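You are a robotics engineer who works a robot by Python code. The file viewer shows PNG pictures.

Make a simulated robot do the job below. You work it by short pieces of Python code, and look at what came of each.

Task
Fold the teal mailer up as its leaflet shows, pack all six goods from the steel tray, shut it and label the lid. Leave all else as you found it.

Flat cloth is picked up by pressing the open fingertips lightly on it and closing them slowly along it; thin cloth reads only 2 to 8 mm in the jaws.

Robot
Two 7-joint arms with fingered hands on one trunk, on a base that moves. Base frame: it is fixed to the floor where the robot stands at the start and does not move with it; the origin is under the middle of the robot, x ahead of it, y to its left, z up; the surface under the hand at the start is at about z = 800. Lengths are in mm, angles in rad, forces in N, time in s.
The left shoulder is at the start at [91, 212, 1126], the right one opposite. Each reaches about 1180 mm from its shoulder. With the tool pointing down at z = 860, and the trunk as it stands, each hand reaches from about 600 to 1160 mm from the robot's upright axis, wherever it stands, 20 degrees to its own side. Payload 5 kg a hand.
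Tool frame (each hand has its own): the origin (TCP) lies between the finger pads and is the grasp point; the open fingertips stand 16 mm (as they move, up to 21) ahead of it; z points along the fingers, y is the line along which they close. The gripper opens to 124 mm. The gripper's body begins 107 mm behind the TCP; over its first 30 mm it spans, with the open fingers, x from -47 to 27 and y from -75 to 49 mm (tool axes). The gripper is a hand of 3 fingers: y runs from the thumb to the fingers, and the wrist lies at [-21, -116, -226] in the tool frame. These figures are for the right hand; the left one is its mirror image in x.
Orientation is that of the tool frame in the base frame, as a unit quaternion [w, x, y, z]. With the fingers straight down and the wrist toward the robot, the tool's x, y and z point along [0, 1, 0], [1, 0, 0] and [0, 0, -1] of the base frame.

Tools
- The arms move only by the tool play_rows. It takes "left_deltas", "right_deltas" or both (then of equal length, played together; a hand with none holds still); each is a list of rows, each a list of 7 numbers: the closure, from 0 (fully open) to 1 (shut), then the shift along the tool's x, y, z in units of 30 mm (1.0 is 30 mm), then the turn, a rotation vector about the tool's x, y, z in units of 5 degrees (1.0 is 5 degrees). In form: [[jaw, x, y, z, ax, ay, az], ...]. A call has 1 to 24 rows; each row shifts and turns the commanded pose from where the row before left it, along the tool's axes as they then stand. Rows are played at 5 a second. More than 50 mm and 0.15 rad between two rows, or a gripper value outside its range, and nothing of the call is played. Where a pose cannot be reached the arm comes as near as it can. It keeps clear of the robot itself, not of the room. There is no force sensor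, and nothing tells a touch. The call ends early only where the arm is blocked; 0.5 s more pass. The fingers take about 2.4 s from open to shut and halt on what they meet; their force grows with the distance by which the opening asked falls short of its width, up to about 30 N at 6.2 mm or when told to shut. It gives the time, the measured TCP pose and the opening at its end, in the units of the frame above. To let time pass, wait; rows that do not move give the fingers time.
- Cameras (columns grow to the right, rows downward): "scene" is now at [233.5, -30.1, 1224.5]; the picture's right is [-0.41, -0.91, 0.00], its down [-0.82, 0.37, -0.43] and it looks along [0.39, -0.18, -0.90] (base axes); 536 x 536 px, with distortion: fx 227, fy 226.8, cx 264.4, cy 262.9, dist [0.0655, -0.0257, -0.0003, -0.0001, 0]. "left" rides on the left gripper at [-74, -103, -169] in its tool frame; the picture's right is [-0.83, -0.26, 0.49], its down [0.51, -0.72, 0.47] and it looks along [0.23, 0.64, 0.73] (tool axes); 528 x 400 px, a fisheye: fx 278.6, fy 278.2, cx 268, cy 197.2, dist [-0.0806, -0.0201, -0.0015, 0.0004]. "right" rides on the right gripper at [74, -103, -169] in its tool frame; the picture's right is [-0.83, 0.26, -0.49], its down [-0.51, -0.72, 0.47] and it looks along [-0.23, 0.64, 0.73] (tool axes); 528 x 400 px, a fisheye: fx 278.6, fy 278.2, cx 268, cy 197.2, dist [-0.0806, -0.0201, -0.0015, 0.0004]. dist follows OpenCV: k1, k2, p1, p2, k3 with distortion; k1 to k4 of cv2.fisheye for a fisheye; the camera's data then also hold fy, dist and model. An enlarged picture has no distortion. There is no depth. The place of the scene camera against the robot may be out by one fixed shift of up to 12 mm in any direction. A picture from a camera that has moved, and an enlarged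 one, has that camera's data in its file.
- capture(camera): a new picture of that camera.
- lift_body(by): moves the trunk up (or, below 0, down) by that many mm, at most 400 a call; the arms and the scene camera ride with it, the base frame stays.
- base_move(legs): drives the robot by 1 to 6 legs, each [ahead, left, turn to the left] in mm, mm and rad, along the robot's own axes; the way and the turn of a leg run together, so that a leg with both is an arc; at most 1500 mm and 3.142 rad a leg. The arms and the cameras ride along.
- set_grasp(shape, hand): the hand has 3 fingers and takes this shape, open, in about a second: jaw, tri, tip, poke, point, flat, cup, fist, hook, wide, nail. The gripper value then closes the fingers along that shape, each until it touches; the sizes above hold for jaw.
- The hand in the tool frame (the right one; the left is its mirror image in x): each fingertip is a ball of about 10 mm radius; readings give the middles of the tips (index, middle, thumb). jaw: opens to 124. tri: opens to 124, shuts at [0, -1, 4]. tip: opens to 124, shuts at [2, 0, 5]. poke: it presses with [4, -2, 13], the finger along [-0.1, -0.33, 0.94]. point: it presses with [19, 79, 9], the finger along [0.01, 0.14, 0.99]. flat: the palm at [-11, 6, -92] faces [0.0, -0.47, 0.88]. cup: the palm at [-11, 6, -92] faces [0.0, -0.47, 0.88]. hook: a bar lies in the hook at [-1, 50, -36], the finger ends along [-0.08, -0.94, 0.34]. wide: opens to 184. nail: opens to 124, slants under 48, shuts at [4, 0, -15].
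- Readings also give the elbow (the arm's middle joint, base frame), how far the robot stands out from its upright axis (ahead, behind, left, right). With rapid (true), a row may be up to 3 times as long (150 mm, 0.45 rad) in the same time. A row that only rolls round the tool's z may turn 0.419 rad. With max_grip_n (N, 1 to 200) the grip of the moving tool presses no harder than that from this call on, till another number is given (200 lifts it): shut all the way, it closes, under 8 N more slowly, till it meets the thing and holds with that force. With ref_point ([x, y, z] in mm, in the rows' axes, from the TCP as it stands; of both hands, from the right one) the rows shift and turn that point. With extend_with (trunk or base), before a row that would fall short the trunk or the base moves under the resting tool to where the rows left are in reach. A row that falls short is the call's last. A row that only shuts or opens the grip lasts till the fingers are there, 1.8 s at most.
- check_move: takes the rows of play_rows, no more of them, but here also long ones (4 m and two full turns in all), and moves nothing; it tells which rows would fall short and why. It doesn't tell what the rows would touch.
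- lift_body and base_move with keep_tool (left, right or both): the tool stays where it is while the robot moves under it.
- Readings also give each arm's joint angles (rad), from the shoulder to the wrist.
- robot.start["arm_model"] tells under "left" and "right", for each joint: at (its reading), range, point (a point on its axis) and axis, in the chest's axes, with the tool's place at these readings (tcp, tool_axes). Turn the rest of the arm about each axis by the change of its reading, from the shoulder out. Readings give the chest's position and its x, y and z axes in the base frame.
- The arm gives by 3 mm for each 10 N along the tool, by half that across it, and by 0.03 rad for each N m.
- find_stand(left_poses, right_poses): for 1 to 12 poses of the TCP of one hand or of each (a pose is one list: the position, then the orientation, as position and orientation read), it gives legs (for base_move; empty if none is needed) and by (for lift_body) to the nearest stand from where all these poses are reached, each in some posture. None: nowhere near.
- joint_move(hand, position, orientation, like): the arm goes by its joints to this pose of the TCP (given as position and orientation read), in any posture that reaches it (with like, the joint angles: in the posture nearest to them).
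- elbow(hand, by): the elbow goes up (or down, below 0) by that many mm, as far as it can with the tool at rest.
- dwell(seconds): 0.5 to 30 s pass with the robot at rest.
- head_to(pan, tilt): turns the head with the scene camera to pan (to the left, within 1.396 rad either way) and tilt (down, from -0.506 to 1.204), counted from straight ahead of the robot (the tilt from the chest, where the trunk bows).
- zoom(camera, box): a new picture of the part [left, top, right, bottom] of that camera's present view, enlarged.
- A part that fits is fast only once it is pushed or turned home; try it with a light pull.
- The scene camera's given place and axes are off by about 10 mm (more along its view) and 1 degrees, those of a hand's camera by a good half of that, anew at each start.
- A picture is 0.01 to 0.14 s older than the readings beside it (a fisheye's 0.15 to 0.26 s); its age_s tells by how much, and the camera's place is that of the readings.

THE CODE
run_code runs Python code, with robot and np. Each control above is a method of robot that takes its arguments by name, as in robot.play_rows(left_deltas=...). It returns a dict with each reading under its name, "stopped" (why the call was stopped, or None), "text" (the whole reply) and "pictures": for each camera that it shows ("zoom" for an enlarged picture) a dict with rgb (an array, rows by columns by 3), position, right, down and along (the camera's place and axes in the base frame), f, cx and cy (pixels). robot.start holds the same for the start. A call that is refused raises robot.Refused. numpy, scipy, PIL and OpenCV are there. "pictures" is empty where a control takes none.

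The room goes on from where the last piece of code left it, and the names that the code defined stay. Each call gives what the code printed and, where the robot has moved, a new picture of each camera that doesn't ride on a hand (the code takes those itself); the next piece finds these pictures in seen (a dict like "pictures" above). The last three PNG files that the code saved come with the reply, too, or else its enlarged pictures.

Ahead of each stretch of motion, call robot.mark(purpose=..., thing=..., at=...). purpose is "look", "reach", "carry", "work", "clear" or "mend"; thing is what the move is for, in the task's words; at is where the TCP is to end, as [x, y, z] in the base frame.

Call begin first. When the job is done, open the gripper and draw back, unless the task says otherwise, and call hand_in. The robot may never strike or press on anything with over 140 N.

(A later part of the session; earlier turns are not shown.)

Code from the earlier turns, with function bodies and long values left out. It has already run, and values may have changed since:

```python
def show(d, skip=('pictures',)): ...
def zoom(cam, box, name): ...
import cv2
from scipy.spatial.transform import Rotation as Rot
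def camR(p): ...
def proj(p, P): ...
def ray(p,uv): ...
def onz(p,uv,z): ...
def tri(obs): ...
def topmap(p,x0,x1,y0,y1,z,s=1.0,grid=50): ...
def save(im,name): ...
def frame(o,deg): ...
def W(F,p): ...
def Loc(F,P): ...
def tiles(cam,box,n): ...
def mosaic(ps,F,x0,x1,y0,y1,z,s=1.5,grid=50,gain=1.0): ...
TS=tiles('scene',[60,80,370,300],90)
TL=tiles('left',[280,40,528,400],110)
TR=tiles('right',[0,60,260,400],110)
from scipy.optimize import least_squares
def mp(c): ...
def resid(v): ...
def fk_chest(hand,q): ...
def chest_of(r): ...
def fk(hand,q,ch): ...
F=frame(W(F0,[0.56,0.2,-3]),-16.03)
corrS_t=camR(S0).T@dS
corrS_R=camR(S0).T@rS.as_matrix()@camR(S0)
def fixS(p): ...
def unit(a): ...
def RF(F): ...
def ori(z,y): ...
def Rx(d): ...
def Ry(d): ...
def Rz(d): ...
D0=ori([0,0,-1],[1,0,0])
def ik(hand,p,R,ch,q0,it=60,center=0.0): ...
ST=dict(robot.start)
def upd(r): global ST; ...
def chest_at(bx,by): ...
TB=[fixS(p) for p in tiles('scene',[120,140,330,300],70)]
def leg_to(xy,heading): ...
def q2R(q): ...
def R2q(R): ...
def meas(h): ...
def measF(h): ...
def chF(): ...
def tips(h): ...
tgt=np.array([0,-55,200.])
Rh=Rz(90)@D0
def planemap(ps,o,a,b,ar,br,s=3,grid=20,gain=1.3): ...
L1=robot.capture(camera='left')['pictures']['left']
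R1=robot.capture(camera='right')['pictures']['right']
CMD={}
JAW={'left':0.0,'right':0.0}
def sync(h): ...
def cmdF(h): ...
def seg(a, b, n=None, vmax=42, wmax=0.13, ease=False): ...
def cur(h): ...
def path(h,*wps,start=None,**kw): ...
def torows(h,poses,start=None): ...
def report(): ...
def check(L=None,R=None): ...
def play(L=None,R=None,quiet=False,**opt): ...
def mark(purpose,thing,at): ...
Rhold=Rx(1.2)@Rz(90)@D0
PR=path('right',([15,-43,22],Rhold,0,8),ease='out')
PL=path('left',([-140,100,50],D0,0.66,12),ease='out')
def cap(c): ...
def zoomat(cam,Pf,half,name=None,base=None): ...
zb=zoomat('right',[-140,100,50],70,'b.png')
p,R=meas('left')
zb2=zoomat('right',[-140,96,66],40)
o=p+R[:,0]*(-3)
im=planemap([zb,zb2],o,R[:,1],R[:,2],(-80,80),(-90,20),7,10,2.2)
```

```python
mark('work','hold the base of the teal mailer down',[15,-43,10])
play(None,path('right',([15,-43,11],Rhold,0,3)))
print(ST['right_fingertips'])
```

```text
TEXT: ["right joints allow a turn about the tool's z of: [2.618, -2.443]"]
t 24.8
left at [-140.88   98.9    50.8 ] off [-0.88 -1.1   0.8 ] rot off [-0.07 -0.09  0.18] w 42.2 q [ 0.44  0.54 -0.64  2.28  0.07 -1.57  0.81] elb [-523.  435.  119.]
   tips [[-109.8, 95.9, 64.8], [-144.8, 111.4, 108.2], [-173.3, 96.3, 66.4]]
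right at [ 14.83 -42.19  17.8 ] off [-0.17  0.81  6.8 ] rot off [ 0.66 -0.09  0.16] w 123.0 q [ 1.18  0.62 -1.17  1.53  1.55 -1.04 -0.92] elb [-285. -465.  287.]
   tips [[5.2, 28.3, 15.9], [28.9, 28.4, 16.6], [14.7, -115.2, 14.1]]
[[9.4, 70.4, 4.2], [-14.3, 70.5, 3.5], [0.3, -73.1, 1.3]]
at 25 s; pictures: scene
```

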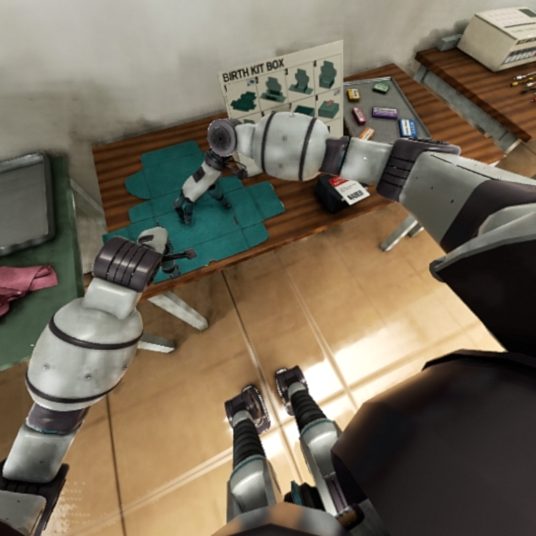

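```python
from scipy.ndimage import map_coordinates, gaussian_filter
# half outline (y>0), flat blank, centred
OUT=[[(396,0),(396,92)],[(376,112.1),(322,112.1)],[(312.5,119),(290,188.4)],[(290,188.4),(230,188.4)],
 [(159.5,128),(156.5,177)],[(156.5,177),(145,202.5)],[(145,202.5),(88,202.5)],[(78.5,219),(75.8,295.6)],[(22,295.6),(-22,295.6)],
 [(-75.8,295.6),(-78.5,219)],[(-88,202.5),(-145,202.5)],[(-145,202.5),(-156.5,177)],[(-156.5,177),(-160.5,128)],[(-162.8,124),(-162.8,14)]]
SP=[];SN=[]
for sg in (1,-1):
    for a,b in OUT:
        a=np.array(a,float);b=np.array(b,float); L=np.linalg.norm(b-a); d=(b-a)/L; n=np.array([d[1],-d[0]])
        for t in np.arange(5,L-4,10): 
            q=a+d*t; SP.append([q[0],q[1]*sg]); SN.append([n[0],n[1]*sg])
SP=np.array(SP);SN=np.array(SN)
def unfixS(p):
    q=dict(p); R=camR(p)@corrS_R.T; q['position']=p['position']-R@corrS_t; q['right'],q['down'],q['along']=R[:,0],R[:,1],R[:,2]; return q
def applyc(p,c):
    q=dict(p); R=camR(p); R2=R@Rot.from_rotvec(c[3:]).as_matrix(); q['position']=p['position']+R@c[:3]
    q['right'],q['down'],q['along']=R2[:,0],R2[:,1],R2[:,2]; return q
Rn=tiles('right',[0,0,528,400],135); Ln=tiles('left',[200,0,528,400],135); Sn=tiles('scene',[95,135,295,290],70)
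views=[('S',p) for p in TS]+[('S',unfixS(p)) for p in TB]+[('S',p) for p in Sn]+[('L',p) for p in TL+Ln+[L1]]+[('R',p) for p in TR+Rn+[R1]]
def teal(im):
    f=im.astype(float)+4; return gaussian_filter((f[...,1]-f[...,0])/(f[...,1]+f[...,0]),1.0)
TE=[teal(p['rgb']) for k,p in views]
def blank3(par,pts):
    Fb=frame(W(F,[par[0],par[1],par[2]]),F['deg']+par[3]); return W(Fb,np.concatenate([pts*par[4],np.zeros(pts.shape[:-1]+(1,))],-1))
cal={'S':np.concatenate([corrS_t,Rot.from_matrix(corrS_R).as_rotvec()]),'L':np.zeros(6),'R':np.zeros(6)}
par=np.array([0,0,2.,0,1.])
for rng in (10,6,3):
    obs=[]
    for (k,p),te in zip(views,TE):
        pc=applyc(p,cal[k]); ts=np.arange(-rng-2,rng+2.01,0.25)
        Q=SP[:,None,:]+ts[None,:,None]*SN[:,None,:]
        P3=blank3(par,Q); uv=proj(pc,P3); h,w=te.shape
        ok=((uv[...,0]>2)&(uv[...,0]<w-3)&(uv[...,1]>2)&(uv[...,1]<h-3)).all(1)
        idx=[];UV=[]
        for i in np.where(ok)[0]:
            val=map_coordinates(te,[uv[i,:,1],uv[i,:,0]],order=1)
            a,b=val[:4].mean(),val[-4:].mean()
            if a>0.3 and b<-0.1:
                cr=np.where((val[:-1]>(a+b)/2)&(val[1:]<=(a+b)/2))[0]
                if len(cr)==1: idx.append(i); UV.append(uv[i,cr[0]])
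        if idx: obs.append((k,p,np.array(idx),np.array([camR(p).T@ray(p,u) for u in UV])))
    def res(x):
        r=[]; c={k:x[5+6*i:11+6*i] for i,k in enumerate('SLR')}
        Fb=frame(W(F,x[:3]),F['deg']+x[3])
        for k,p,idx,dc in obs:
            pc=applyc(p,c[k]); d=dc@camR(pc).T; t=(Fb['o'][2]-pc['position'][2])/d[:,2]; X=Loc(Fb,pc['position']+d*t[:,None])[:,:2]
            r+=list(((X-SP[idx]*x[4])*SN[idx]).sum(1)*np.clip(np.abs(d[:,2])*1.3,0,1)/2.0)
        for k in 'SLR':
            sp,sr=(7,0.012) if k=='S' else (3.5,0.006); r+=list(c[k][:3]/sp)+list(c[k][3:]/sr)
        r.append((x[2]-5)/0.5)
        return np.array(r)
    x0=np.concatenate([par,cal['S'],cal['L'],cal['R']]); s=least_squares(res,x0,loss='soft_l1',x_scale='jac'); x=s.x
    par=x[:5]; cal={k:x[5+6*i:11+6*i] for i,k in enumerate('SLR')}
    print(rng,{k:sum(len(o[2]) for o in obs if o[0]==k) for k in 'SLR'},np.round(par,3).tolist(),np.std(s.fun[:-19])*2)
for k in cal: print(k,cal[k][:3],np.degrees(cal[k][3:]))
```

```text
10 {'S': 571, 'L': 376, 'R': 608} [-3.425, 0.161, 4.949, -0.273, 0.996] 0.667583434326843
6 {'S': 600, 'L': 461, 'R': 617} [-3.277, 0.224, 4.948, -0.335, 0.997] 0.5698737508082864
3 {'S': 604, 'L': 427, 'R': 560} [-3.272, 0.148, 4.952, -0.362, 0.997] 0.46844373094535735
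S [0.22 4.92 1.81] [-0.61 -0.58  0.05]
L [-1.93 -2.15 -6.49] [0.23 0.21 0.14]
R [-3.73  1.63 -4.34] [-0.11  0.18  0.28]
at 25 s; pictures: 146_zoom.png, 147_zoom.png, 148_zoom.png
```

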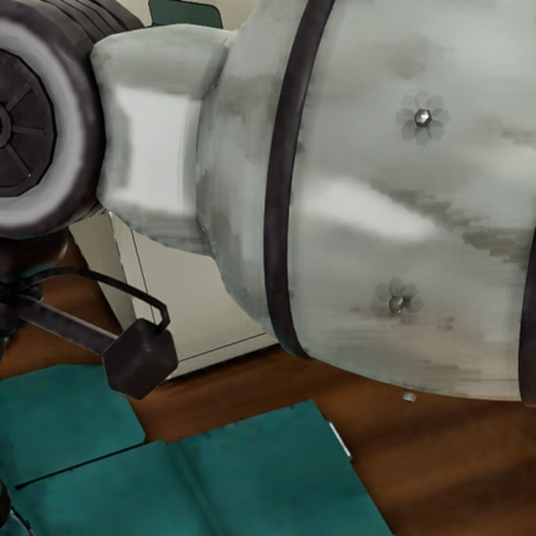

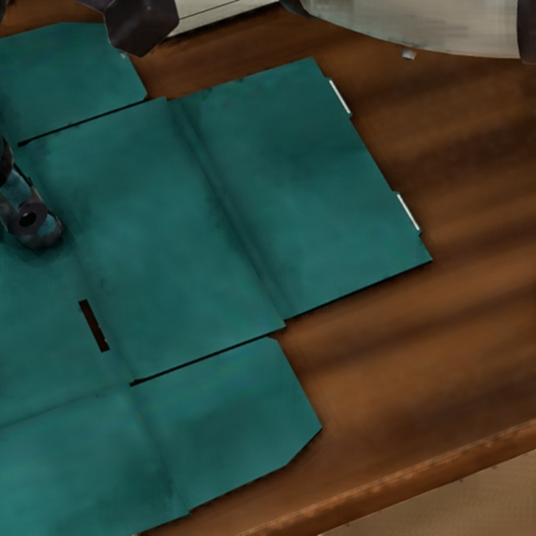

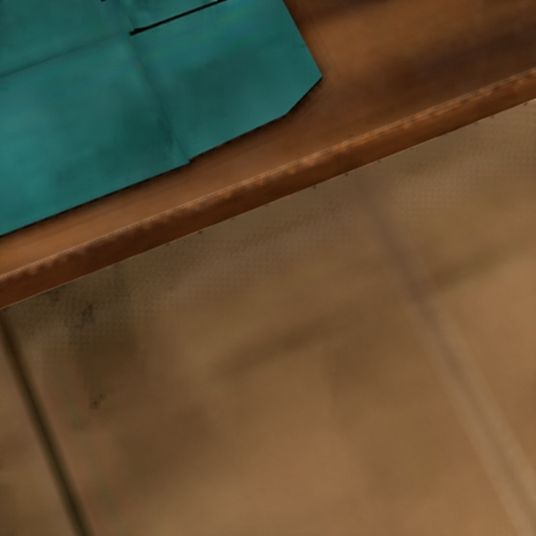

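```python
Fold=F
F=frame(W(F,par[:3]),F['deg']+par[3]); print(F)
CK={'scene':'S','left':'L','right':'R'}
def cap(c): return applyc(robot.capture(camera=c)['pictures'][c],cal[CK[c]])
def zraw(cam,box): return applyc(robot.zoom(camera=cam,box=[int(b) for b in box])['pictures']['zoom'],cal[CK[cam]])
def zoomat(cam,Pf,half,name=None,base=None,gain=1.0):
    b=base or cap(cam); u=proj(b,W(F,Pf)); Wd,Hd=(536,536) if cam=='scene' else (528,400)
    l=int(np.clip(u[0]-half,0,Wd-2*half)); t=int(np.clip(u[1]-half,0,Hd-2*half))
    p=zraw(cam,[l,t,l+2*half,t+2*half])
    if name: save(bright(p['rgb'],gain),name)
    return p
def bright(im,g=1.0): return (255*(np.clip(im/255.*g,0,1))**0.75).astype(np.uint8)
def ctiles(cam,box,n): return [applyc(p,cal[CK[cam]]) for p in tiles(cam,box,n)]
TH=np.array(ST['left_fingertips'][2]); print(ST['left_fingertips'])
def at(P,R,tip): return np.array(P,float)-R@np.array(tip,float)
Rn=Ry(-6.5)@D0
PL=path('left',(at([-172,96,14],Rn,TH),Rn,None,4),(at([-172,96,7.5],Rn,TH),Rn,None,2))
pr,Rr=cmdF('right'); print(pr)
PR=path('right',(pr+[0,0,2],None,None,2))
mark('reach','front wall of the teal mailer',PL[-1][0])
play(PL,PR); print(ST['left_fingertips'])
za=zoomat('left',[-165,96,5],45,'a.png')
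zb=zoomat('right',[-160,96,10],40,'b.png')
```

```text
{'o': array([567.49, -58.91, 801.95]), 'ex': array([ 0.96, -0.28,  0.  ]), 'ey': array([0.28, 0.96, 0.  ]), 'deg': np.float64(-16.39236207514824)}
[[-3.1, 31.1, -13.9], [12.4, -3.8, -57.4], [-2.5, -32.4, -15.6]]
[ 18.54 -43.03   6.05]
TEXT: ["left joints allow a turn about the tool's z of: [5.061, -1.92]", "right joints allow a turn about the tool's z of: [2.618, -2.443]"]
t 26.4
left at [-139.71   97.96   -3.15] off [-1.67 -0.54  1.18] rot off [0.16 0.22 0.12] w 42.7 q [ 0.35  0.56 -0.69  2.23 -0.09 -1.36  0.87] elb [-564.  443.  115.]
   tips [[-110.3, 94.9, 14.1], [-149.8, 110.2, 53.5], [-173.7, 94.9, 10.1]]
right at [ 16.82 -43.3   15.05] off [-1.73 -0.27  7.  ] rot off [ 0.66 -0.08  0.27] w 123.9 q [ 1.18  0.62 -1.17  1.53  1.55 -1.04 -0.92] elb [-280. -469.  282.]
   tips [[6.6, 27.1, 13.1], [32.7, 28.0, 12.3], [17.3, -116.3, 11.4]]
[[-3.1, 31.1, -13.9], [12.4, -3.8, -57.4], [-3.0, -32.3, -16.9]]
at 26 s; pictures: scene, a.png, b.png
```

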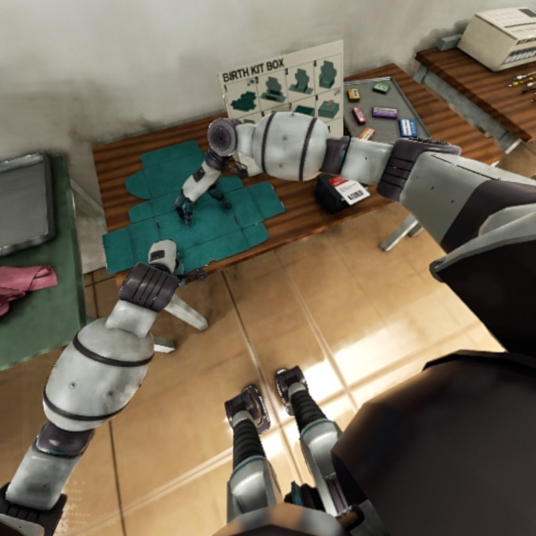

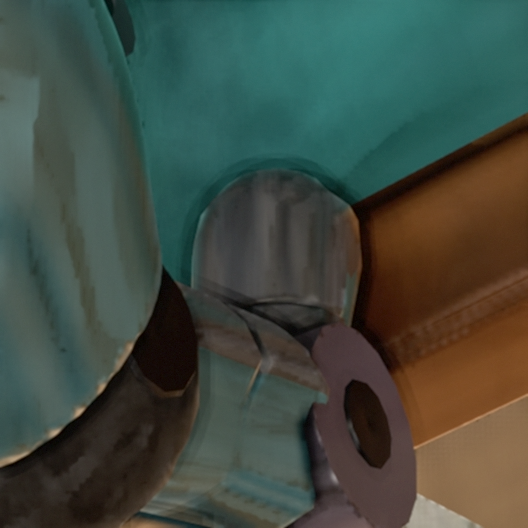

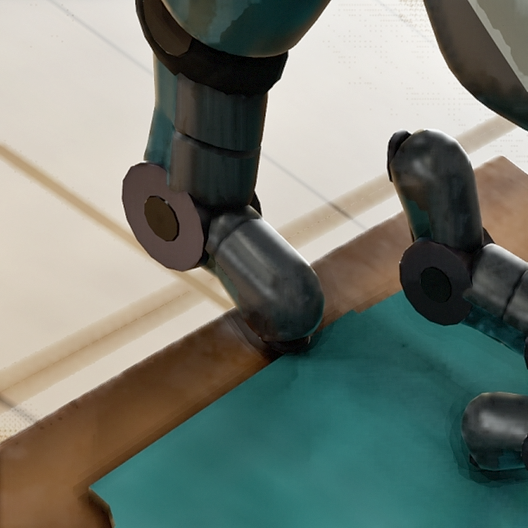

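```python
def draw3(p,im,pts,col=(255,0,0),closed=False):
    uv=proj(p,W(F,np.array(pts,float)))
    if np.abs(uv).max()<2e4: cv2.polylines(im,[np.round(uv*16).astype(np.int32)],closed,col,1,cv2.LINE_AA,4)
def ball(p,im,c,r=10,col=(255,255,0)):
    d=unit(np.array(c)-Loc(F,p['position'])); a=unit(np.cross(d,[0,0.01,1])); b=np.cross(d,a); t=np.linspace(0,6.283,40)[:,None]
    draw3(p,im,np.array(c)+r*(np.cos(t)*a+np.sin(t)*b),col,True)
for cam,half,n in (('right',22,'a.png'),('left',30,'b.png')):
    z=zoomat(cam,[-168,95,6],half); im=bright(z['rgb'],1.6).copy()
    draw3(z,im,[[-162.3,60,0],[-162.3,130,0]])
    for t in tips('left'): ball(z,im,t)
    save(im,n)
```

```text
at 26 s; pictures: a.png, b.png
```

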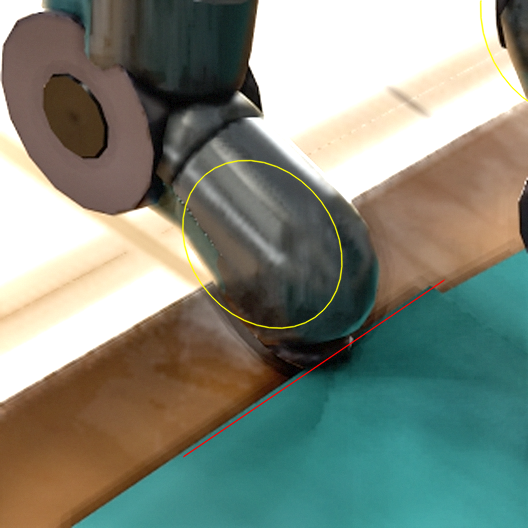

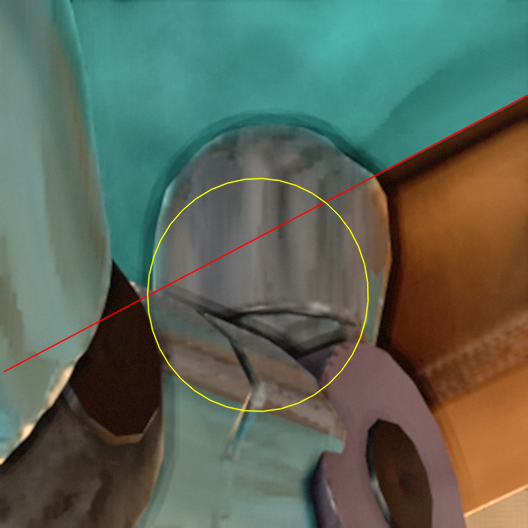

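```python
PL=path('left',(at([-178,96,8],Rn,TH),Rn,None,1),(at([-178,96,5.0],Rn,TH),Rn,None,1))
play(PL); print(ST['left_fingertips'])
def lookthumb(h,P,half=(22,30)):
    o='right' if h=='left' else 'left'
    for cam,hf,n in ((o,half[0],'a.png'),(h,half[1],'b.png')):
        z=zoomat(cam,P,hf); im=bright(z['rgb'],1.4).copy()
        for t in tips(h): ball(z,im,t)
        save(im,n)
lookthumb('left',[-170,95,6])
```

```text
TEXT: ["left joints allow a turn about the tool's z of: [5.061, -1.92]"]
t 27.2
left at [-145.31   97.15   -5.25] off [-1.27 -1.35  1.58] rot off [0.23 0.31 0.12] w 42.7 q [ 0.34  0.57 -0.69  2.24 -0.1  -1.36  0.87] elb [-569.  446.  115.]
   tips [[-115.9, 94.0, 11.9], [-155.3, 109.3, 51.5], [-179.2, 94.0, 8.1]]
right at [ 16.97 -43.47  14.85] off [-1.58 -0.44  6.8 ] rot off [ 0.55 -0.1   0.27] w 123.2 q [ 1.18  0.62 -1.17  1.53  1.55 -1.05 -0.92] elb [-280. -469.  282.]
   tips [[6.8, 26.9, 12.8], [31.8, 29.1, 11.1], [18.1, -115.1, 10.5]]
[[-3.1, 31.1, -13.9], [12.4, -3.8, -57.4], [-3.0, -32.3, -16.9]]
at 27 s; pictures: scene, a.png, b.png
```

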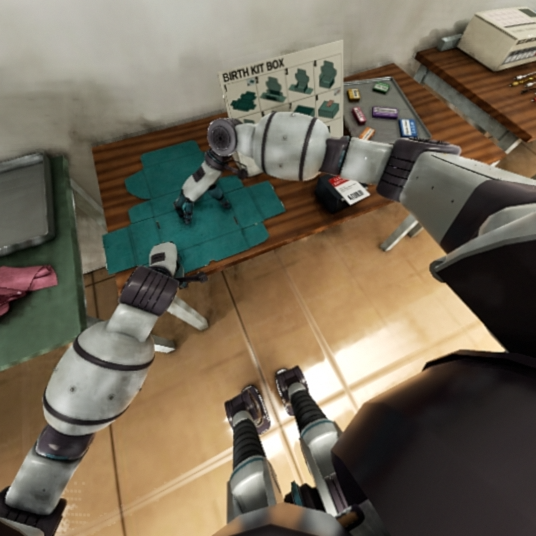

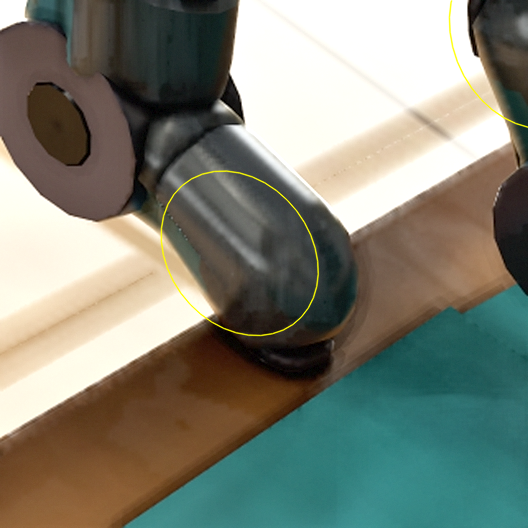

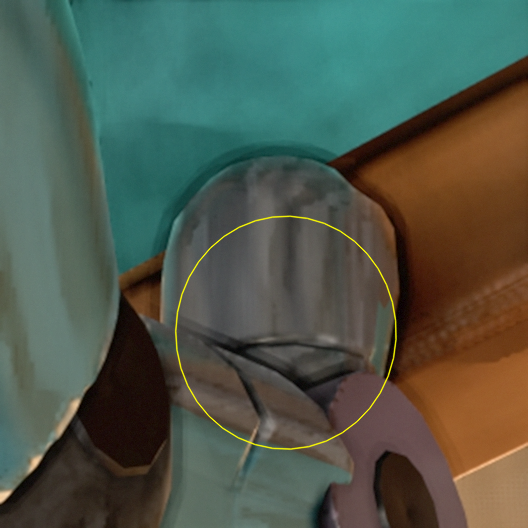

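```python
mark('work','fold the front wall of the teal mailer up',[-60,96,60])
PL=path('left',(at([-169,96,5.0],Rn,TH),Rn,None,3))
play(PL); print(ST['left_fingertips'])
lookthumb('left',[-163,95,6],(26,30))
```

```text
TEXT: ["left joints allow a turn about the tool's z of: [5.061, -1.92]"]
t 28.3
left at [-139.     97.65   -3.95] off [-3.96 -0.85  2.88] rot off [-0.03  0.35  0.27] w 42.0 q [ 0.35  0.56 -0.68  2.23 -0.09 -1.36  0.86] elb [-561.  442.  116.]
   tips [[-109.6, 94.7, 13.2], [-149.0, 110.0, 52.7], [-173.8, 95.1, 9.1]]
right at [ 17.16 -43.41  14.95] off [-1.39 -0.38  6.9 ] rot off [ 0.58 -0.32 -0.07] w 123.1 q [ 1.18  0.63 -1.17  1.54  1.54 -1.04 -0.91] elb [-279. -465.  277.]
   tips [[7.4, 27.0, 12.9], [33.2, 31.1, 12.3], [17.8, -115.0, 10.5]]
[[-3.1, 31.1, -13.9], [12.4, -3.8, -57.4], [-2.4, -33.2, -16.7]]
at 28 s; pictures: scene, a.png, b.png
```

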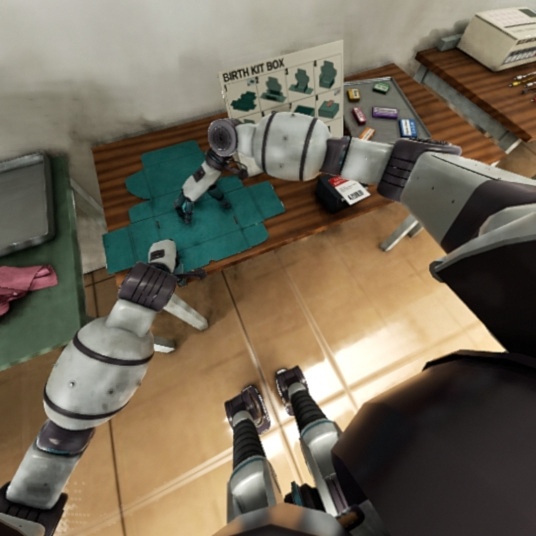

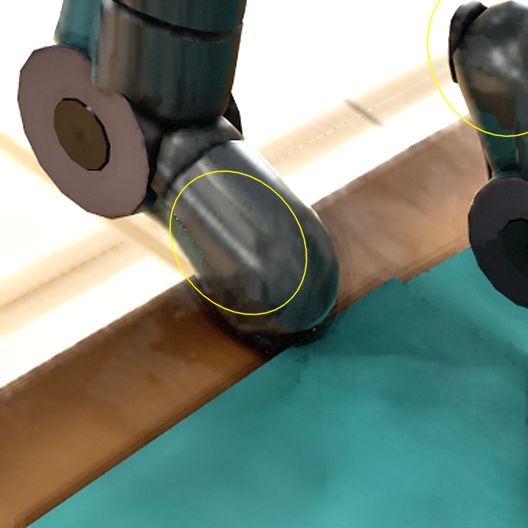

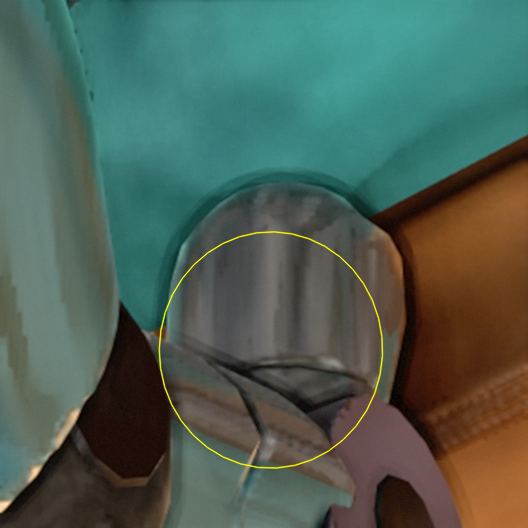

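```python
HF=np.array([-81,96,0.])
def rotpose(pose,c,R): return (c+R@(pose[0]-c),R@pose[1],pose[2])
p0=cur('left')
PL=[rotpose(p0,HF,Ry(a)) for a in (3,6,10)]
play(PL); print(ST['left_fingertips'])
lookthumb('left',[-163,95,14],(40,40))
```

```text
TEXT: ["left joints allow a turn about the tool's z of: [4.363, -1.571]"]
t 30.2
left at [-135.84   97.54    3.65] off [-0.43 -0.96  0.99] rot off [ 0.   -0.06  0.2 ] w 42.6 q [ 0.44  0.53 -0.65  2.2   0.1  -1.52  0.8 ] elb [-527.  430.  113.]
   tips [[-103.9, 94.6, 15.7], [-136.2, 109.9, 61.2], [-166.6, 94.3, 22.5]]
right at [ 19.51 -41.47  13.55] off [0.96 1.56 5.5 ] rot off [ 0.57 -0.21 -0.3 ] w 119.0 q [ 1.18  0.62 -1.17  1.54  1.54 -1.04 -0.9 ] elb [-279. -463.  280.]
   tips [[10.0, 29.0, 11.5], [35.6, 31.2, 11.3], [19.3, -114.5, 9.1]]
[[-3.1, 31.1, -13.9], [12.4, -3.8, -57.4], [-3.1, -31.9, -17.0]]
at 30 s; pictures: scene, a.png, b.png
```

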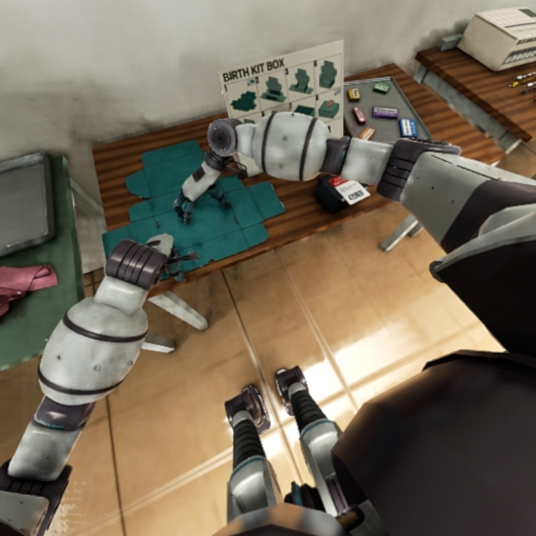

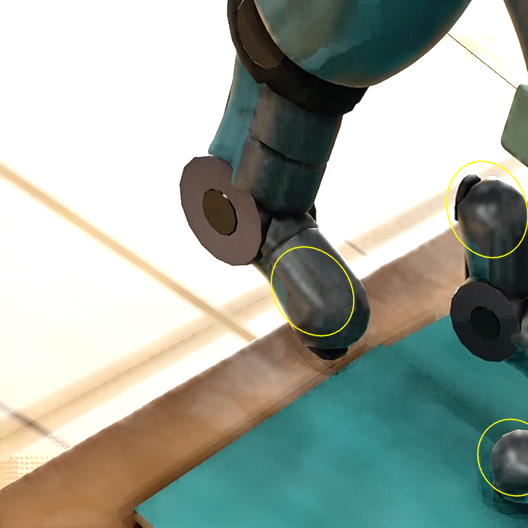

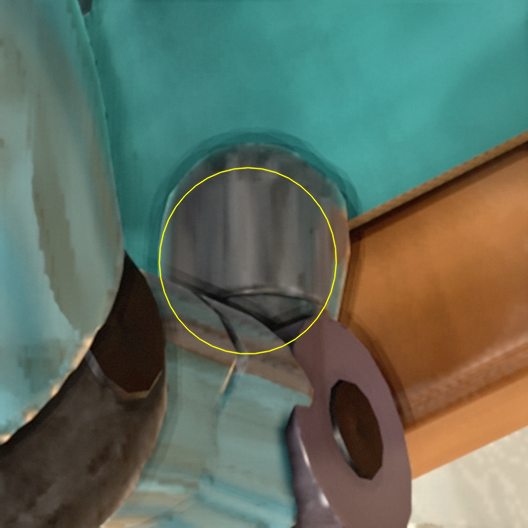

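```python
ANG=dict(front=0,back=0,lid=0,tuck=0,eFL=0,eFR=0,eBL=0,eBR=0,sL=0,sR=0,p1L=0,p1R=0,p2L=0,p2R=0,dL=0,dR=0)
BP=np.zeros(3) # dx,dy,yaw of the box in F
def hinge(c,ax,deg):
    T=np.eye(4); R=Rot.from_rotvec(unit(ax)*np.radians(deg)).as_matrix(); T[:3,:3]=R; T[:3,3]=np.array(c)-R@np.array(c); return T
def panels(A=None,bp=None):
    a=dict(ANG); a.update(A or {}); bp=BP if bp is None else bp
    B=np.eye(4); B[:3,:3]=Rz(bp[2]); B[:2,3]=bp[:2]
    out={}
    def add(n,T,pts): P=np.array([[x,y,0,1] for x,y in pts],float); out[n]=((P@T.T)[:,:3],T)
    add('base',B,[(81,126),(81,-126),(-81,-126),(-81,126)])
    Tf=B@hinge([-81,0,0],[0,1,0],a['front']); add('front',Tf,[(-81,125),(-162.3,125),(-162.3,10),(-153,5),(-153,-5),(-162.3,-10),(-162.3,-125),(-81,-125)])
    Tb=B@hinge([81,0,0],[0,-1,0],a['back']); add('back',Tb,[(81,125),(161.5,125),(161.5,-125),(81,-125)])
    Tl=Tb@hinge([161.5,0,0],[0,-1,0],a['lid']); add('lid',Tl,[(161.5,117),(319.6,117),(319.6,-117),(161.5,-117)])
    Tt=Tl@hinge([319.6,0,0],[0,-1,0],a['tuck']); add('tuck',Tt,[(319.6,111.8),(378,111.8),(390,106),(394.8,95),(394.8,-95),(390,-106),(378,-111.8),(319.6,-111.8)])
    for s,k in ((1,'L'),(-1,'R')):
        m=lambda L:[(x,y*s) for x,y in L]
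        add('eF'+k,Tf@hinge([0,125*s,0],[s,0,0],a['eF'+k]),m([(-84.5,125),(-84.5,199),(-87.5,202),(-144.5,202),(-156,176.5),(-160,125)]))
        add('eB'+k,Tb@hinge([0,125*s,0],[s,0,0],a['eB'+k]),m([(84.5,125),(84.5,199),(87.5,202),(144.5,202),(156,176.5),(159.5,125)]))
        Ts=B@hinge([0,127*s,0],[s,0,0],a['s'+k]); add('s'+k,Ts,m([(82.6,127),(82.6,209.4),(-82.6,209.4),(-82.6,127)]))
        T1=Ts@hinge([0,209.4*s,0],[s,0,0],a['p1'+k]); add('p1'+k,T1,m([(78.5,209.4),(78.5,216),(-78.5,216),(-78.5,209.4)]))
        T2=T1@hinge([0,216*s,0],[s,0,0],a['p2'+k]); add('in'+k,T2,m([(78.3,216),(75.6,294.7),(58,294.7),(56,297.7),(29,297.7),(27,294.7),(-27,294.7),(-29,297.7),(-56,297.7),(-58,294.7),(-75.6,294.7),(-78.3,216)]))
        add('d'+k,Tl@hinge([0,117*s,0],[s,0,0],a['d'+k]),m([(163,117),(165,128),(177,149),(202,171),(229,187.8),(289,187.8),(312,117)]))
        for x in (1,-1): add('slot%d%s'%(x,k),B,m([(26.5*x,119.5),(60*x,119.5),(60*x,123.8),(26.5*x,123.8)]))
    return out
def overlay(p,A=None,gain=1.3,col=(255,60,60),bp=None,only=None,balls=True):
    im=bright(p['rgb'],gain).copy()
    for n,(P,T) in panels(A,bp).items():
        if only and n not in only: continue
        Q=np.concatenate([np.linspace(P[i],P[(i+1)%len(P)],6)[:-1] for i in range(len(P))])
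        X=(W(F,Q)-p['position'])@p['along']
        if X.min()>15: draw3(p,im,Q,col,True)
    if balls:
        for h in ('left','right'):
            for t in tips(h):
                if (W(F,t)-p['position'])@p['along']>20: ball(p,im,t)
    return im
z=zoomat('right',[-140,30,0],110); save(overlay(z),'a.png')
z=zoomat('scene',[-100,-60,0],45); save(overlay(z),'b.png')
z=zoomat('left',[-140,30,0],110); save(overlay(z),'c.png')
```

```text
at 30 s; pictures: a.png, b.png, c.png
```

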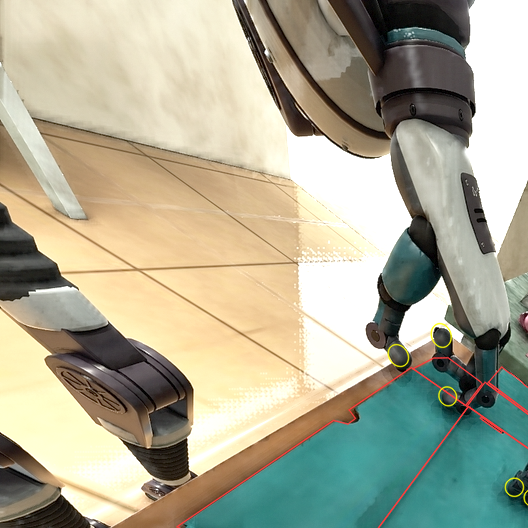

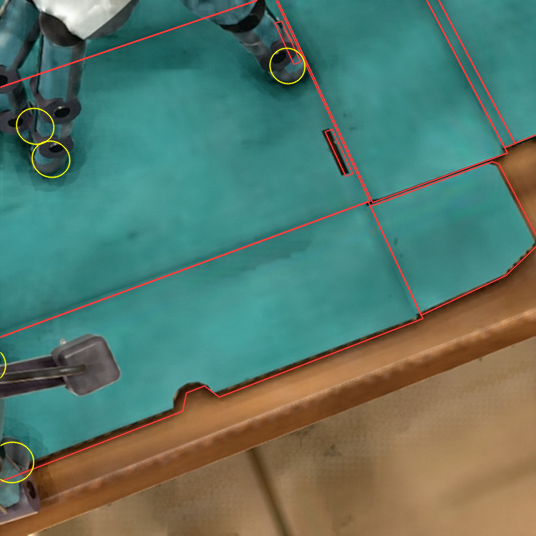

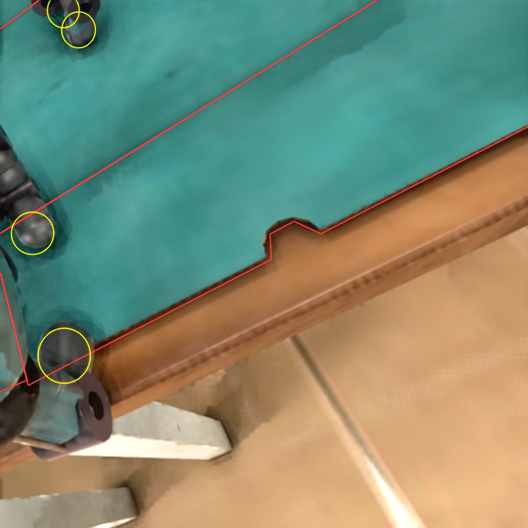

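```python
mark('mend','front wall of the teal mailer',[-290,110,70])
play(path('left',([-170,110,70],D0,0.3,4)),quiet=True)
x,y,h=ST['robot x, y, heading']
leg=leg_to(W(F,[-765,10,0]),np.radians(F['deg'])); print(leg)
pr0=measF('right')[0]
r=upd(robot.base_move(legs=[leg],keep_tool='right'))
print(Loc(F,ST['robot x, y, heading'][:2]+[0]),np.degrees(ST['robot x, y, heading'][2]),pr0,measF('right')[0])
r=upd(robot.set_grasp(shape='flat',hand='left')); JAW['left']=0
sync('left'); report(); print(ST['left_fingertips'])
```

```text
TEXT: ["left joints allow a turn about the tool's z of: [4.712, -1.571]"]
[-116.46880084960613, 18.13696302328958, -0.01110069039038697]
[-767.12   12.22 -801.95] -16.32929716122846 [ 19.28 -41.75  13.45] [ 19.45 -44.09  15.25]
left at [-283.32  120.87   70.65] off [0. 0. 0.] rot off [0. 0. 0.] w 119.3 q [ 0.42  0.58 -0.62  2.38  0.09 -1.62  0.82] elb [-645.  468.  124.]
   tips [[-171.0, 104.3, 93.6], [-154.6, 134.9, 91.4], [-216.4, 63.2, 128.8]]
right at [ 20.35 -43.62  14.75] off [ 1.8  -0.59  6.7 ] rot off [ 0.11 -0.28 -0.18] w 113.5 q [ 1.29  0.44 -1.13  1.11  1.64 -1.15 -1.17] elb [-345. -374.  296.]
   tips [[10.7, 26.8, 12.1], [36.2, 27.3, 11.2], [20.2, -111.1, 11.2]]
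[[-15.7, 112.4, -23.3], [15.0, 128.5, -21.1], [-57.2, 67.2, -58.3]]
at 37 s; pictures: scene
```

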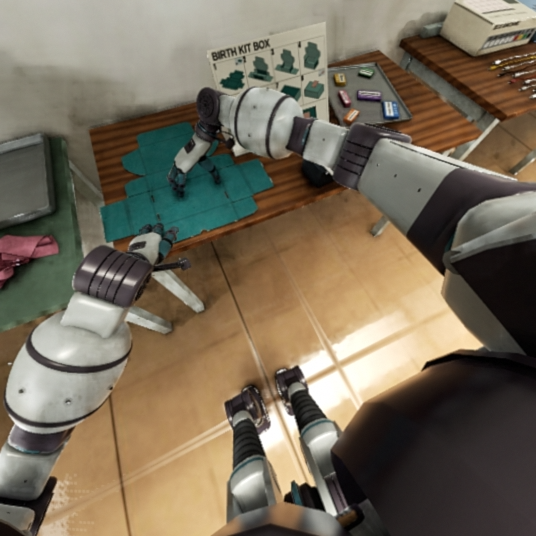

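```python
def toB(bp=None):
    bp=BP if bp is None else bp
    return Rz(bp[2]),np.array([bp[0],bp[1],0.])
def Bp(p,bp=None): R,t=toB(bp); return np.asarray(p,float)@R.T+t
def Binv(p,bp=None): R,t=toB(bp); return (np.asarray(p,float)-t)@R
def fitflat(ps,bp0,sel=None,rngs=(10,5,3)):
    bp=np.array(bp0,float); TE=[teal(p['rgb']) for p in ps]
    S=SP*0.997 if sel is None else SP[sel]*0.997; N=SN if sel is None else SN[sel]
    for rng in rngs:
        O=[];I=[]
        for p,te in zip(ps,TE):
            ts=np.arange(-rng-2,rng+2.01,0.25); Q=S[:,None,:]+ts[None,:,None]*N[:,None,:]
            P3=Bp(np.concatenate([Q,np.zeros(Q.shape[:2]+(1,))],-1),bp); uv=proj(p,W(F,P3)); h,w=te.shape
            ok=((uv[...,0]>2)&(uv[...,0]<w-3)&(uv[...,1]>2)&(uv[...,1]<h-3)).all(1)
            for i in np.where(ok)[0]:
                val=map_coordinates(te,[uv[i,:,1],uv[i,:,0]],order=1); a,b=val[:4].mean(),val[-4:].mean()
                if a>0.3 and b<-0.1:
                    cr=np.where((val[:-1]>(a+b)/2)&(val[1:]<=(a+b)/2))[0]
                    if len(cr)==1: O.append(P3[i,cr[0]]); I.append(i)
        O=np.array(O);I=np.array(I)
        s=least_squares(lambda x:((Binv(O,x)[:,:2]-S[I])*N[I]).sum(1),bp,loss='soft_l1'); bp=s.x
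    print('fit',bp,len(I),np.std(s.fun)); return bp
TSn=ctiles('scene',[85,115,285,265],70)
BP=fitflat(TSn,BP)
im=mosaic(TSn,F,-330,520,-330,430,-2,1.2,50,1.5)
def drawtop(im,bp,x1=520,y1=430,s=1.2,col=(255,80,80),A=None):
    for n,(P,T) in panels(A,bp).items():
        cv2.polylines(im,[np.round(np.stack([(y1-P[:,1])*s,(x1-P[:,0])*s],1)*16).astype(np.int32)],True,col,1,cv2.LINE_AA,4)
bpA=np.array([-95,50,21.])
drawtop(im,bpA)
save(im,'a.png')
```

```text
fit [ 1.84  0.35 -0.65] 200 0.730011270263245
at 43 s; pictures: a.png
```

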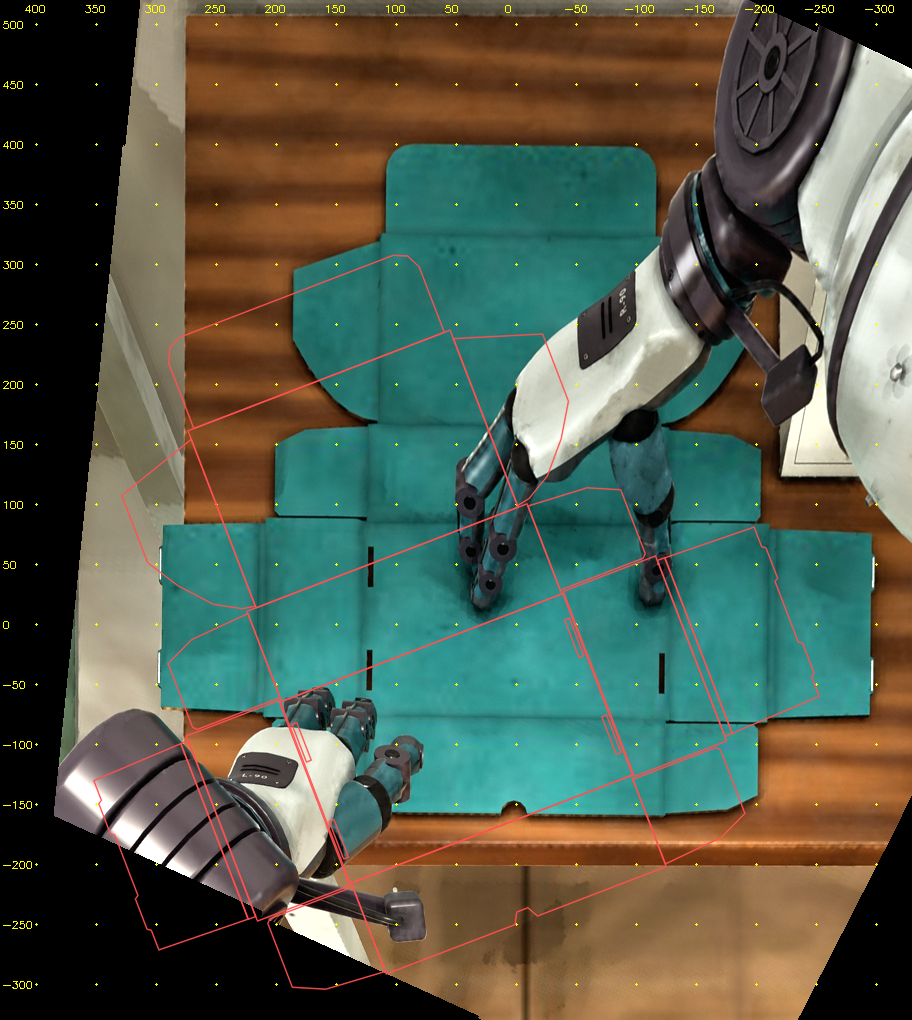

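```python
MID=np.array([15,128.5,-21.1])
bpA=np.array([-75,50,21.])
def dragpath(h,bp0,bp1,n):
    p,R,j=cur(h); pl=Binv(p,bp0); Rl=Rz(-bp0[2])@R; out=[]
    for i in range(1,n+1):
        t=i/n; t=0.5*t+0.5*t*t*(3-2*t); b=bp0+(bp1-bp0)*t
        out.append((Bp(pl,b),Rz(b[2])@Rl,j))
    return out
PR=dragpath('right',BP,bpA,9)
Rf=Rz(0)@D0
tip0=Bp([-190,70,25],bpA)
PL=path('left',(at(tip0,Rf,MID),Rf,0,9))
print(PL[-1][0],PR[-1][0])
check(PL,PR)
for pp,RR in [(at(Bp([-180,70,-25],bpA),Rf,MID),Rf),(at(Bp([-180,70,-25],bpA),Rz(-15)@D0,MID),Rz(-15)@D0),(at(Bp([-180,70,-25],bpA),Ry(10)@D0,MID),Ry(10)@D0)]:
    q,err,m,P=ik('left',pp,RR,chF(),ST['left_joint angles'],40,0.0); print(pp,q,err,m,P[3],P[5])
```

```text
[-405.97   32.26    3.9 ] [-43.47  15.84   8.05]
every row is in reach
left fingertips at the last pose, as now bent (base frame): [[296.0, 38.0, 836.0], [316.0, 64.0, 830.0], [238.0, 19.0, 864.0]]
right fingertips at the last pose, as now bent (base frame): [[516.0, 38.0, 814.0], [540.0, 41.0, 813.0], [537.0, -100.0, 812.0]]
[-396.63   35.84  -46.1 ] [ 0.19  0.49 -0.88  2.31 -0.31 -1.48  0.97] 4.3309536741210046e-05 0.20646526384727482 [-747.34  422.73   93.13] [-512.34   57.13  179.41]
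[-396.13   69.61  -46.1 ] [ 0.19  0.65 -0.81  2.34 -0.1  -1.29  0.78] 3.037124623705515e-06 0.1710623500160957 [-743.05  488.87  130.1 ] [-502.37  120.12  179.42]
[-398.34   35.84  -23.47] [ 0.28  0.46 -0.83  2.33 -0.09 -1.68  0.91] 4.5041345166148545e-06 0.1846537400999222 [-708.44  408.54   86.53] [-473.12   57.13  218.71]
at 45 s; pictures: scene
```

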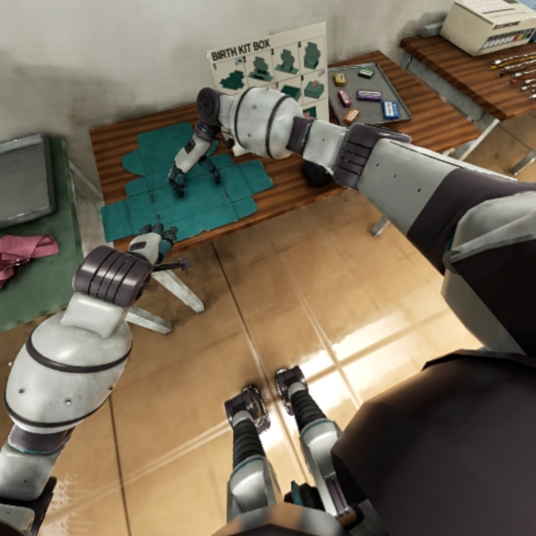

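```python
Rf=Rz(-5)@D0
PL=path('left',(at(Bp([-188,60,25],bpA),Rf,MID),Rf,0,9))
mark('carry','teal mailer (slide its front wall over the table edge)',PR[-1][0])
play(PL,PR)
TSn=ctiles('scene',[75,115,285,290],75)
BP=fitflat(TSn,bpA,rngs=(16,6,3))
im=mosaic(TSn,F,-330,520,-330,430,0,1.2,50,1.5); drawtop(im,BP); save(im,'a.png')
save(overlay(cap('left')),'b.png')
```

```text
TEXT: ["left joints allow a turn about the tool's z of: [5.411, -1.047]", "right joints allow a turn about the tool's z of: [4.014, -1.745]"]
t 48.3
left at [-402.1    34.95    4.05] off [-0.76  0.06  0.15] rot off [ 0.18 -0.15 -0.21] w 0.1 q [ 0.23  0.51 -0.88  2.41 -0.24 -1.55  0.87] elb [-727.  434.   96.]
   tips [[-285.3, 8.7, 34.3], [-269.6, 38.6, 28.1], [-337.7, -22.7, 62.0]]
right at [-42.13  15.34  14.55] off [ 1.33 -0.49  6.5 ] rot off [ 0.41 -0.64 -0.47] w 112.0 q [ 1.28  0.38 -1.16  1.16  1.67 -1.31 -1.37] elb [-340. -346.  289.]
   tips [[-76.7, 77.5, 11.9], [-53.1, 88.4, 11.6], [-17.7, -47.5, 11.0]]
fit [-81.84  41.38  26.03] 12 1.7615008919311428
at 55 s; pictures: scene, a.png, b.png
```

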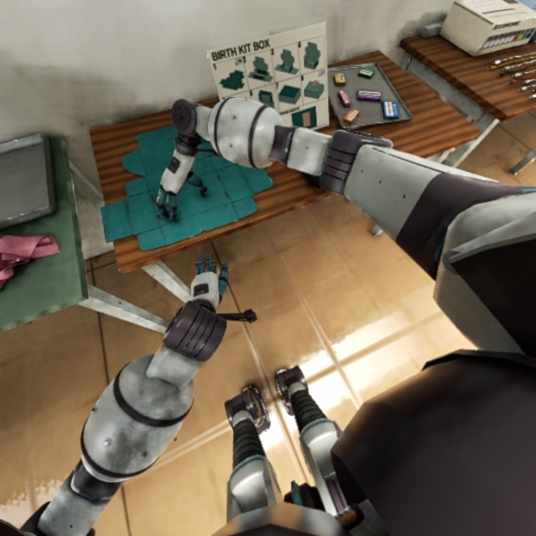

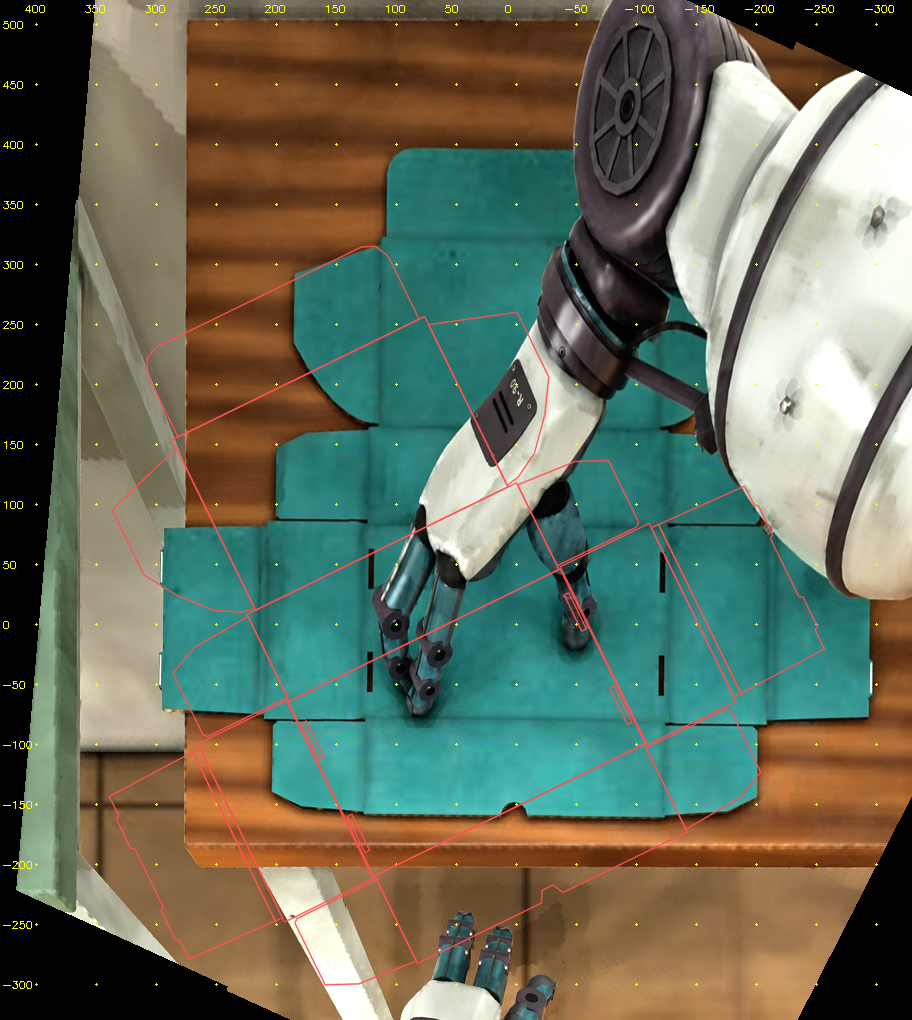

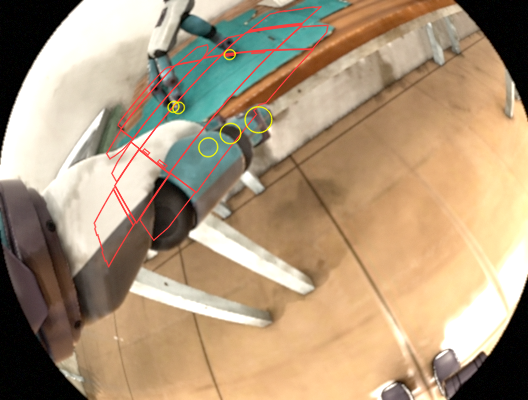

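```python
BP=fitflat(TSn,[0,0,-0.5])
print(ST['right_fingertips'])
t=tips('right')
z=zoomat('left',t[0],22); save(overlay(z,gain=1.6),'a.png')
z=zoomat('left',t[2],22); save(overlay(z,gain=1.6),'b.png')
z=zoomat('right',t[2],40); save(overlay(z,gain=1.6),'c.png')
```

```text
fit [ 2.07  0.11 -0.55] 169 0.8692886502883959
[[9.4, 70.4, 4.2], [-16.6, 71.9, 4.9], [0.4, -67.5, 2.0]]
at 60 s; pictures: a.png, b.png, c.png
```

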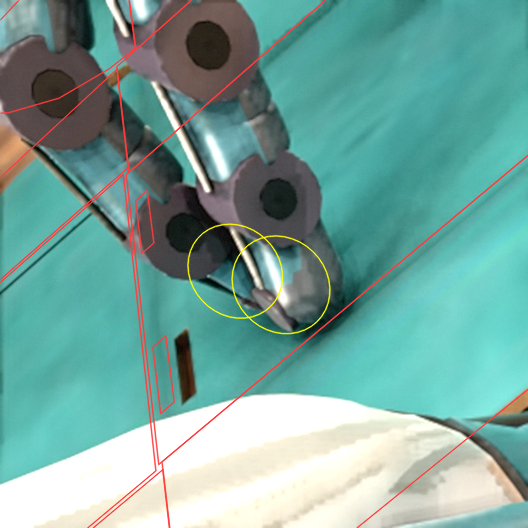

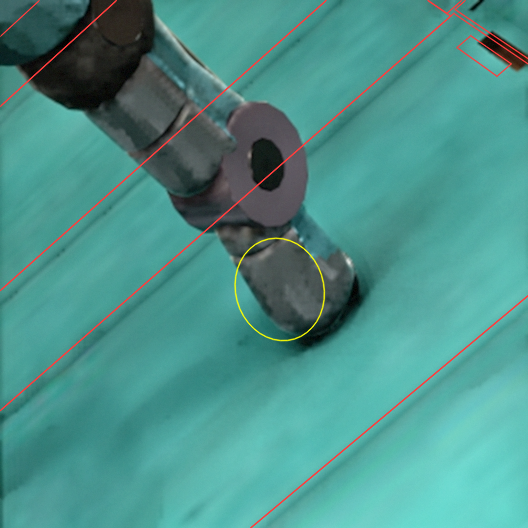

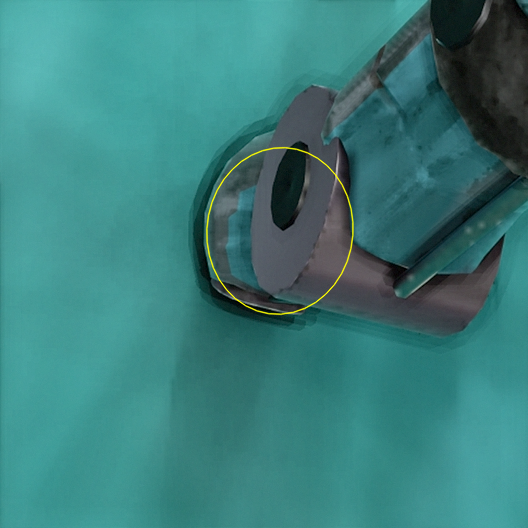

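```python
Rr=Rz(55)@D0
Rl=Rz(-15)@Ry(28)@D0
cR=Bp([93,-213,0]); cL=Bp([93,213,0])
pr=cmdF('right')[0]
PR=path('right',(pr+[8,-12,32],None,0,2),(cR+[0,0,45],Rr,0,10))
PL=path('left',(at([-215,75,70],Rz(-8)@Ry(7)@D0,MID),Rz(-8)@Ry(7)@D0,0,3),(at(cL+[0,0,35],Rl,MID),Rl,0,9))
check(PL,PR)
mark('mend','teal mailer (fingertips behind its side flaps)',PR[-1][0])
play(PL,PR)
r=upd(robot.set_grasp(shape='poke',hand='right')); JAW['right']=0
print(ST['right_fingertips'],ST['left_fingertips'])
p,R=meas('right')
z=zoomat('left',cR+[0,0,80],45); save(overlay(z),'a.png')
z=zoomat('right',cR+[0,0,20],80); save(overlay(z),'b.png')
z=zoomat('left',cL+[0,0,20],70); save(overlay(z),'c.png')
```

```text
every row is in reach
left fingertips at the last pose, as now bent (base frame): [[700.0, 92.0, 850.0], [723.0, 114.0, 839.0], [655.0, 78.0, 898.0]]
right fingertips at the last pose, as now bent (base frame): [[647.0, -240.0, 848.0], [663.0, -258.0, 847.0], [543.0, -333.0, 849.0]]
TEXT: ["left joints allow a turn about the tool's z of: [1.745, -2.443]", "right joints allow a turn about the tool's z of: [3.142, -0.873]"]
t 66.3
left at [-26.96 229.53  76.55] off [-1.02 -0.12 -0.15] rot off [ 0.08 -0.11 -0.17] w 0.1 q [ 1.01  0.45 -0.54  1.46  0.68 -1.74  0.18] elb [-412.  414.  215.]
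   tips [[83.9, 183.6, 47.4], [100.2, 211.4, 35.9], [45.1, 156.7, 95.2]]
right at [  93.86 -215.56   49.55] off [ 0.84 -1.79  4.55] rot off [ 0.43 -0.19 -0.05] w 118.9 q [ 1.3   0.63 -1.07  1.11  1.52 -0.96 -0.72] elb [-374. -461.  324.]
   tips [[126.6, -152.5, 45.9], [147.6, -165.1, 44.9], [52.6, -274.9, 47.0]]
[[6.0, -5.2, 1.3], [-12.3, -4.1, -50.7], [23.0, 5.1, -43.0]] [[-15.4, 118.8, -30.0], [15.7, 131.7, -23.7], [-51.4, 69.5, -58.0]]
at 68 s; pictures: scene, a.png, b.png, c.png
```

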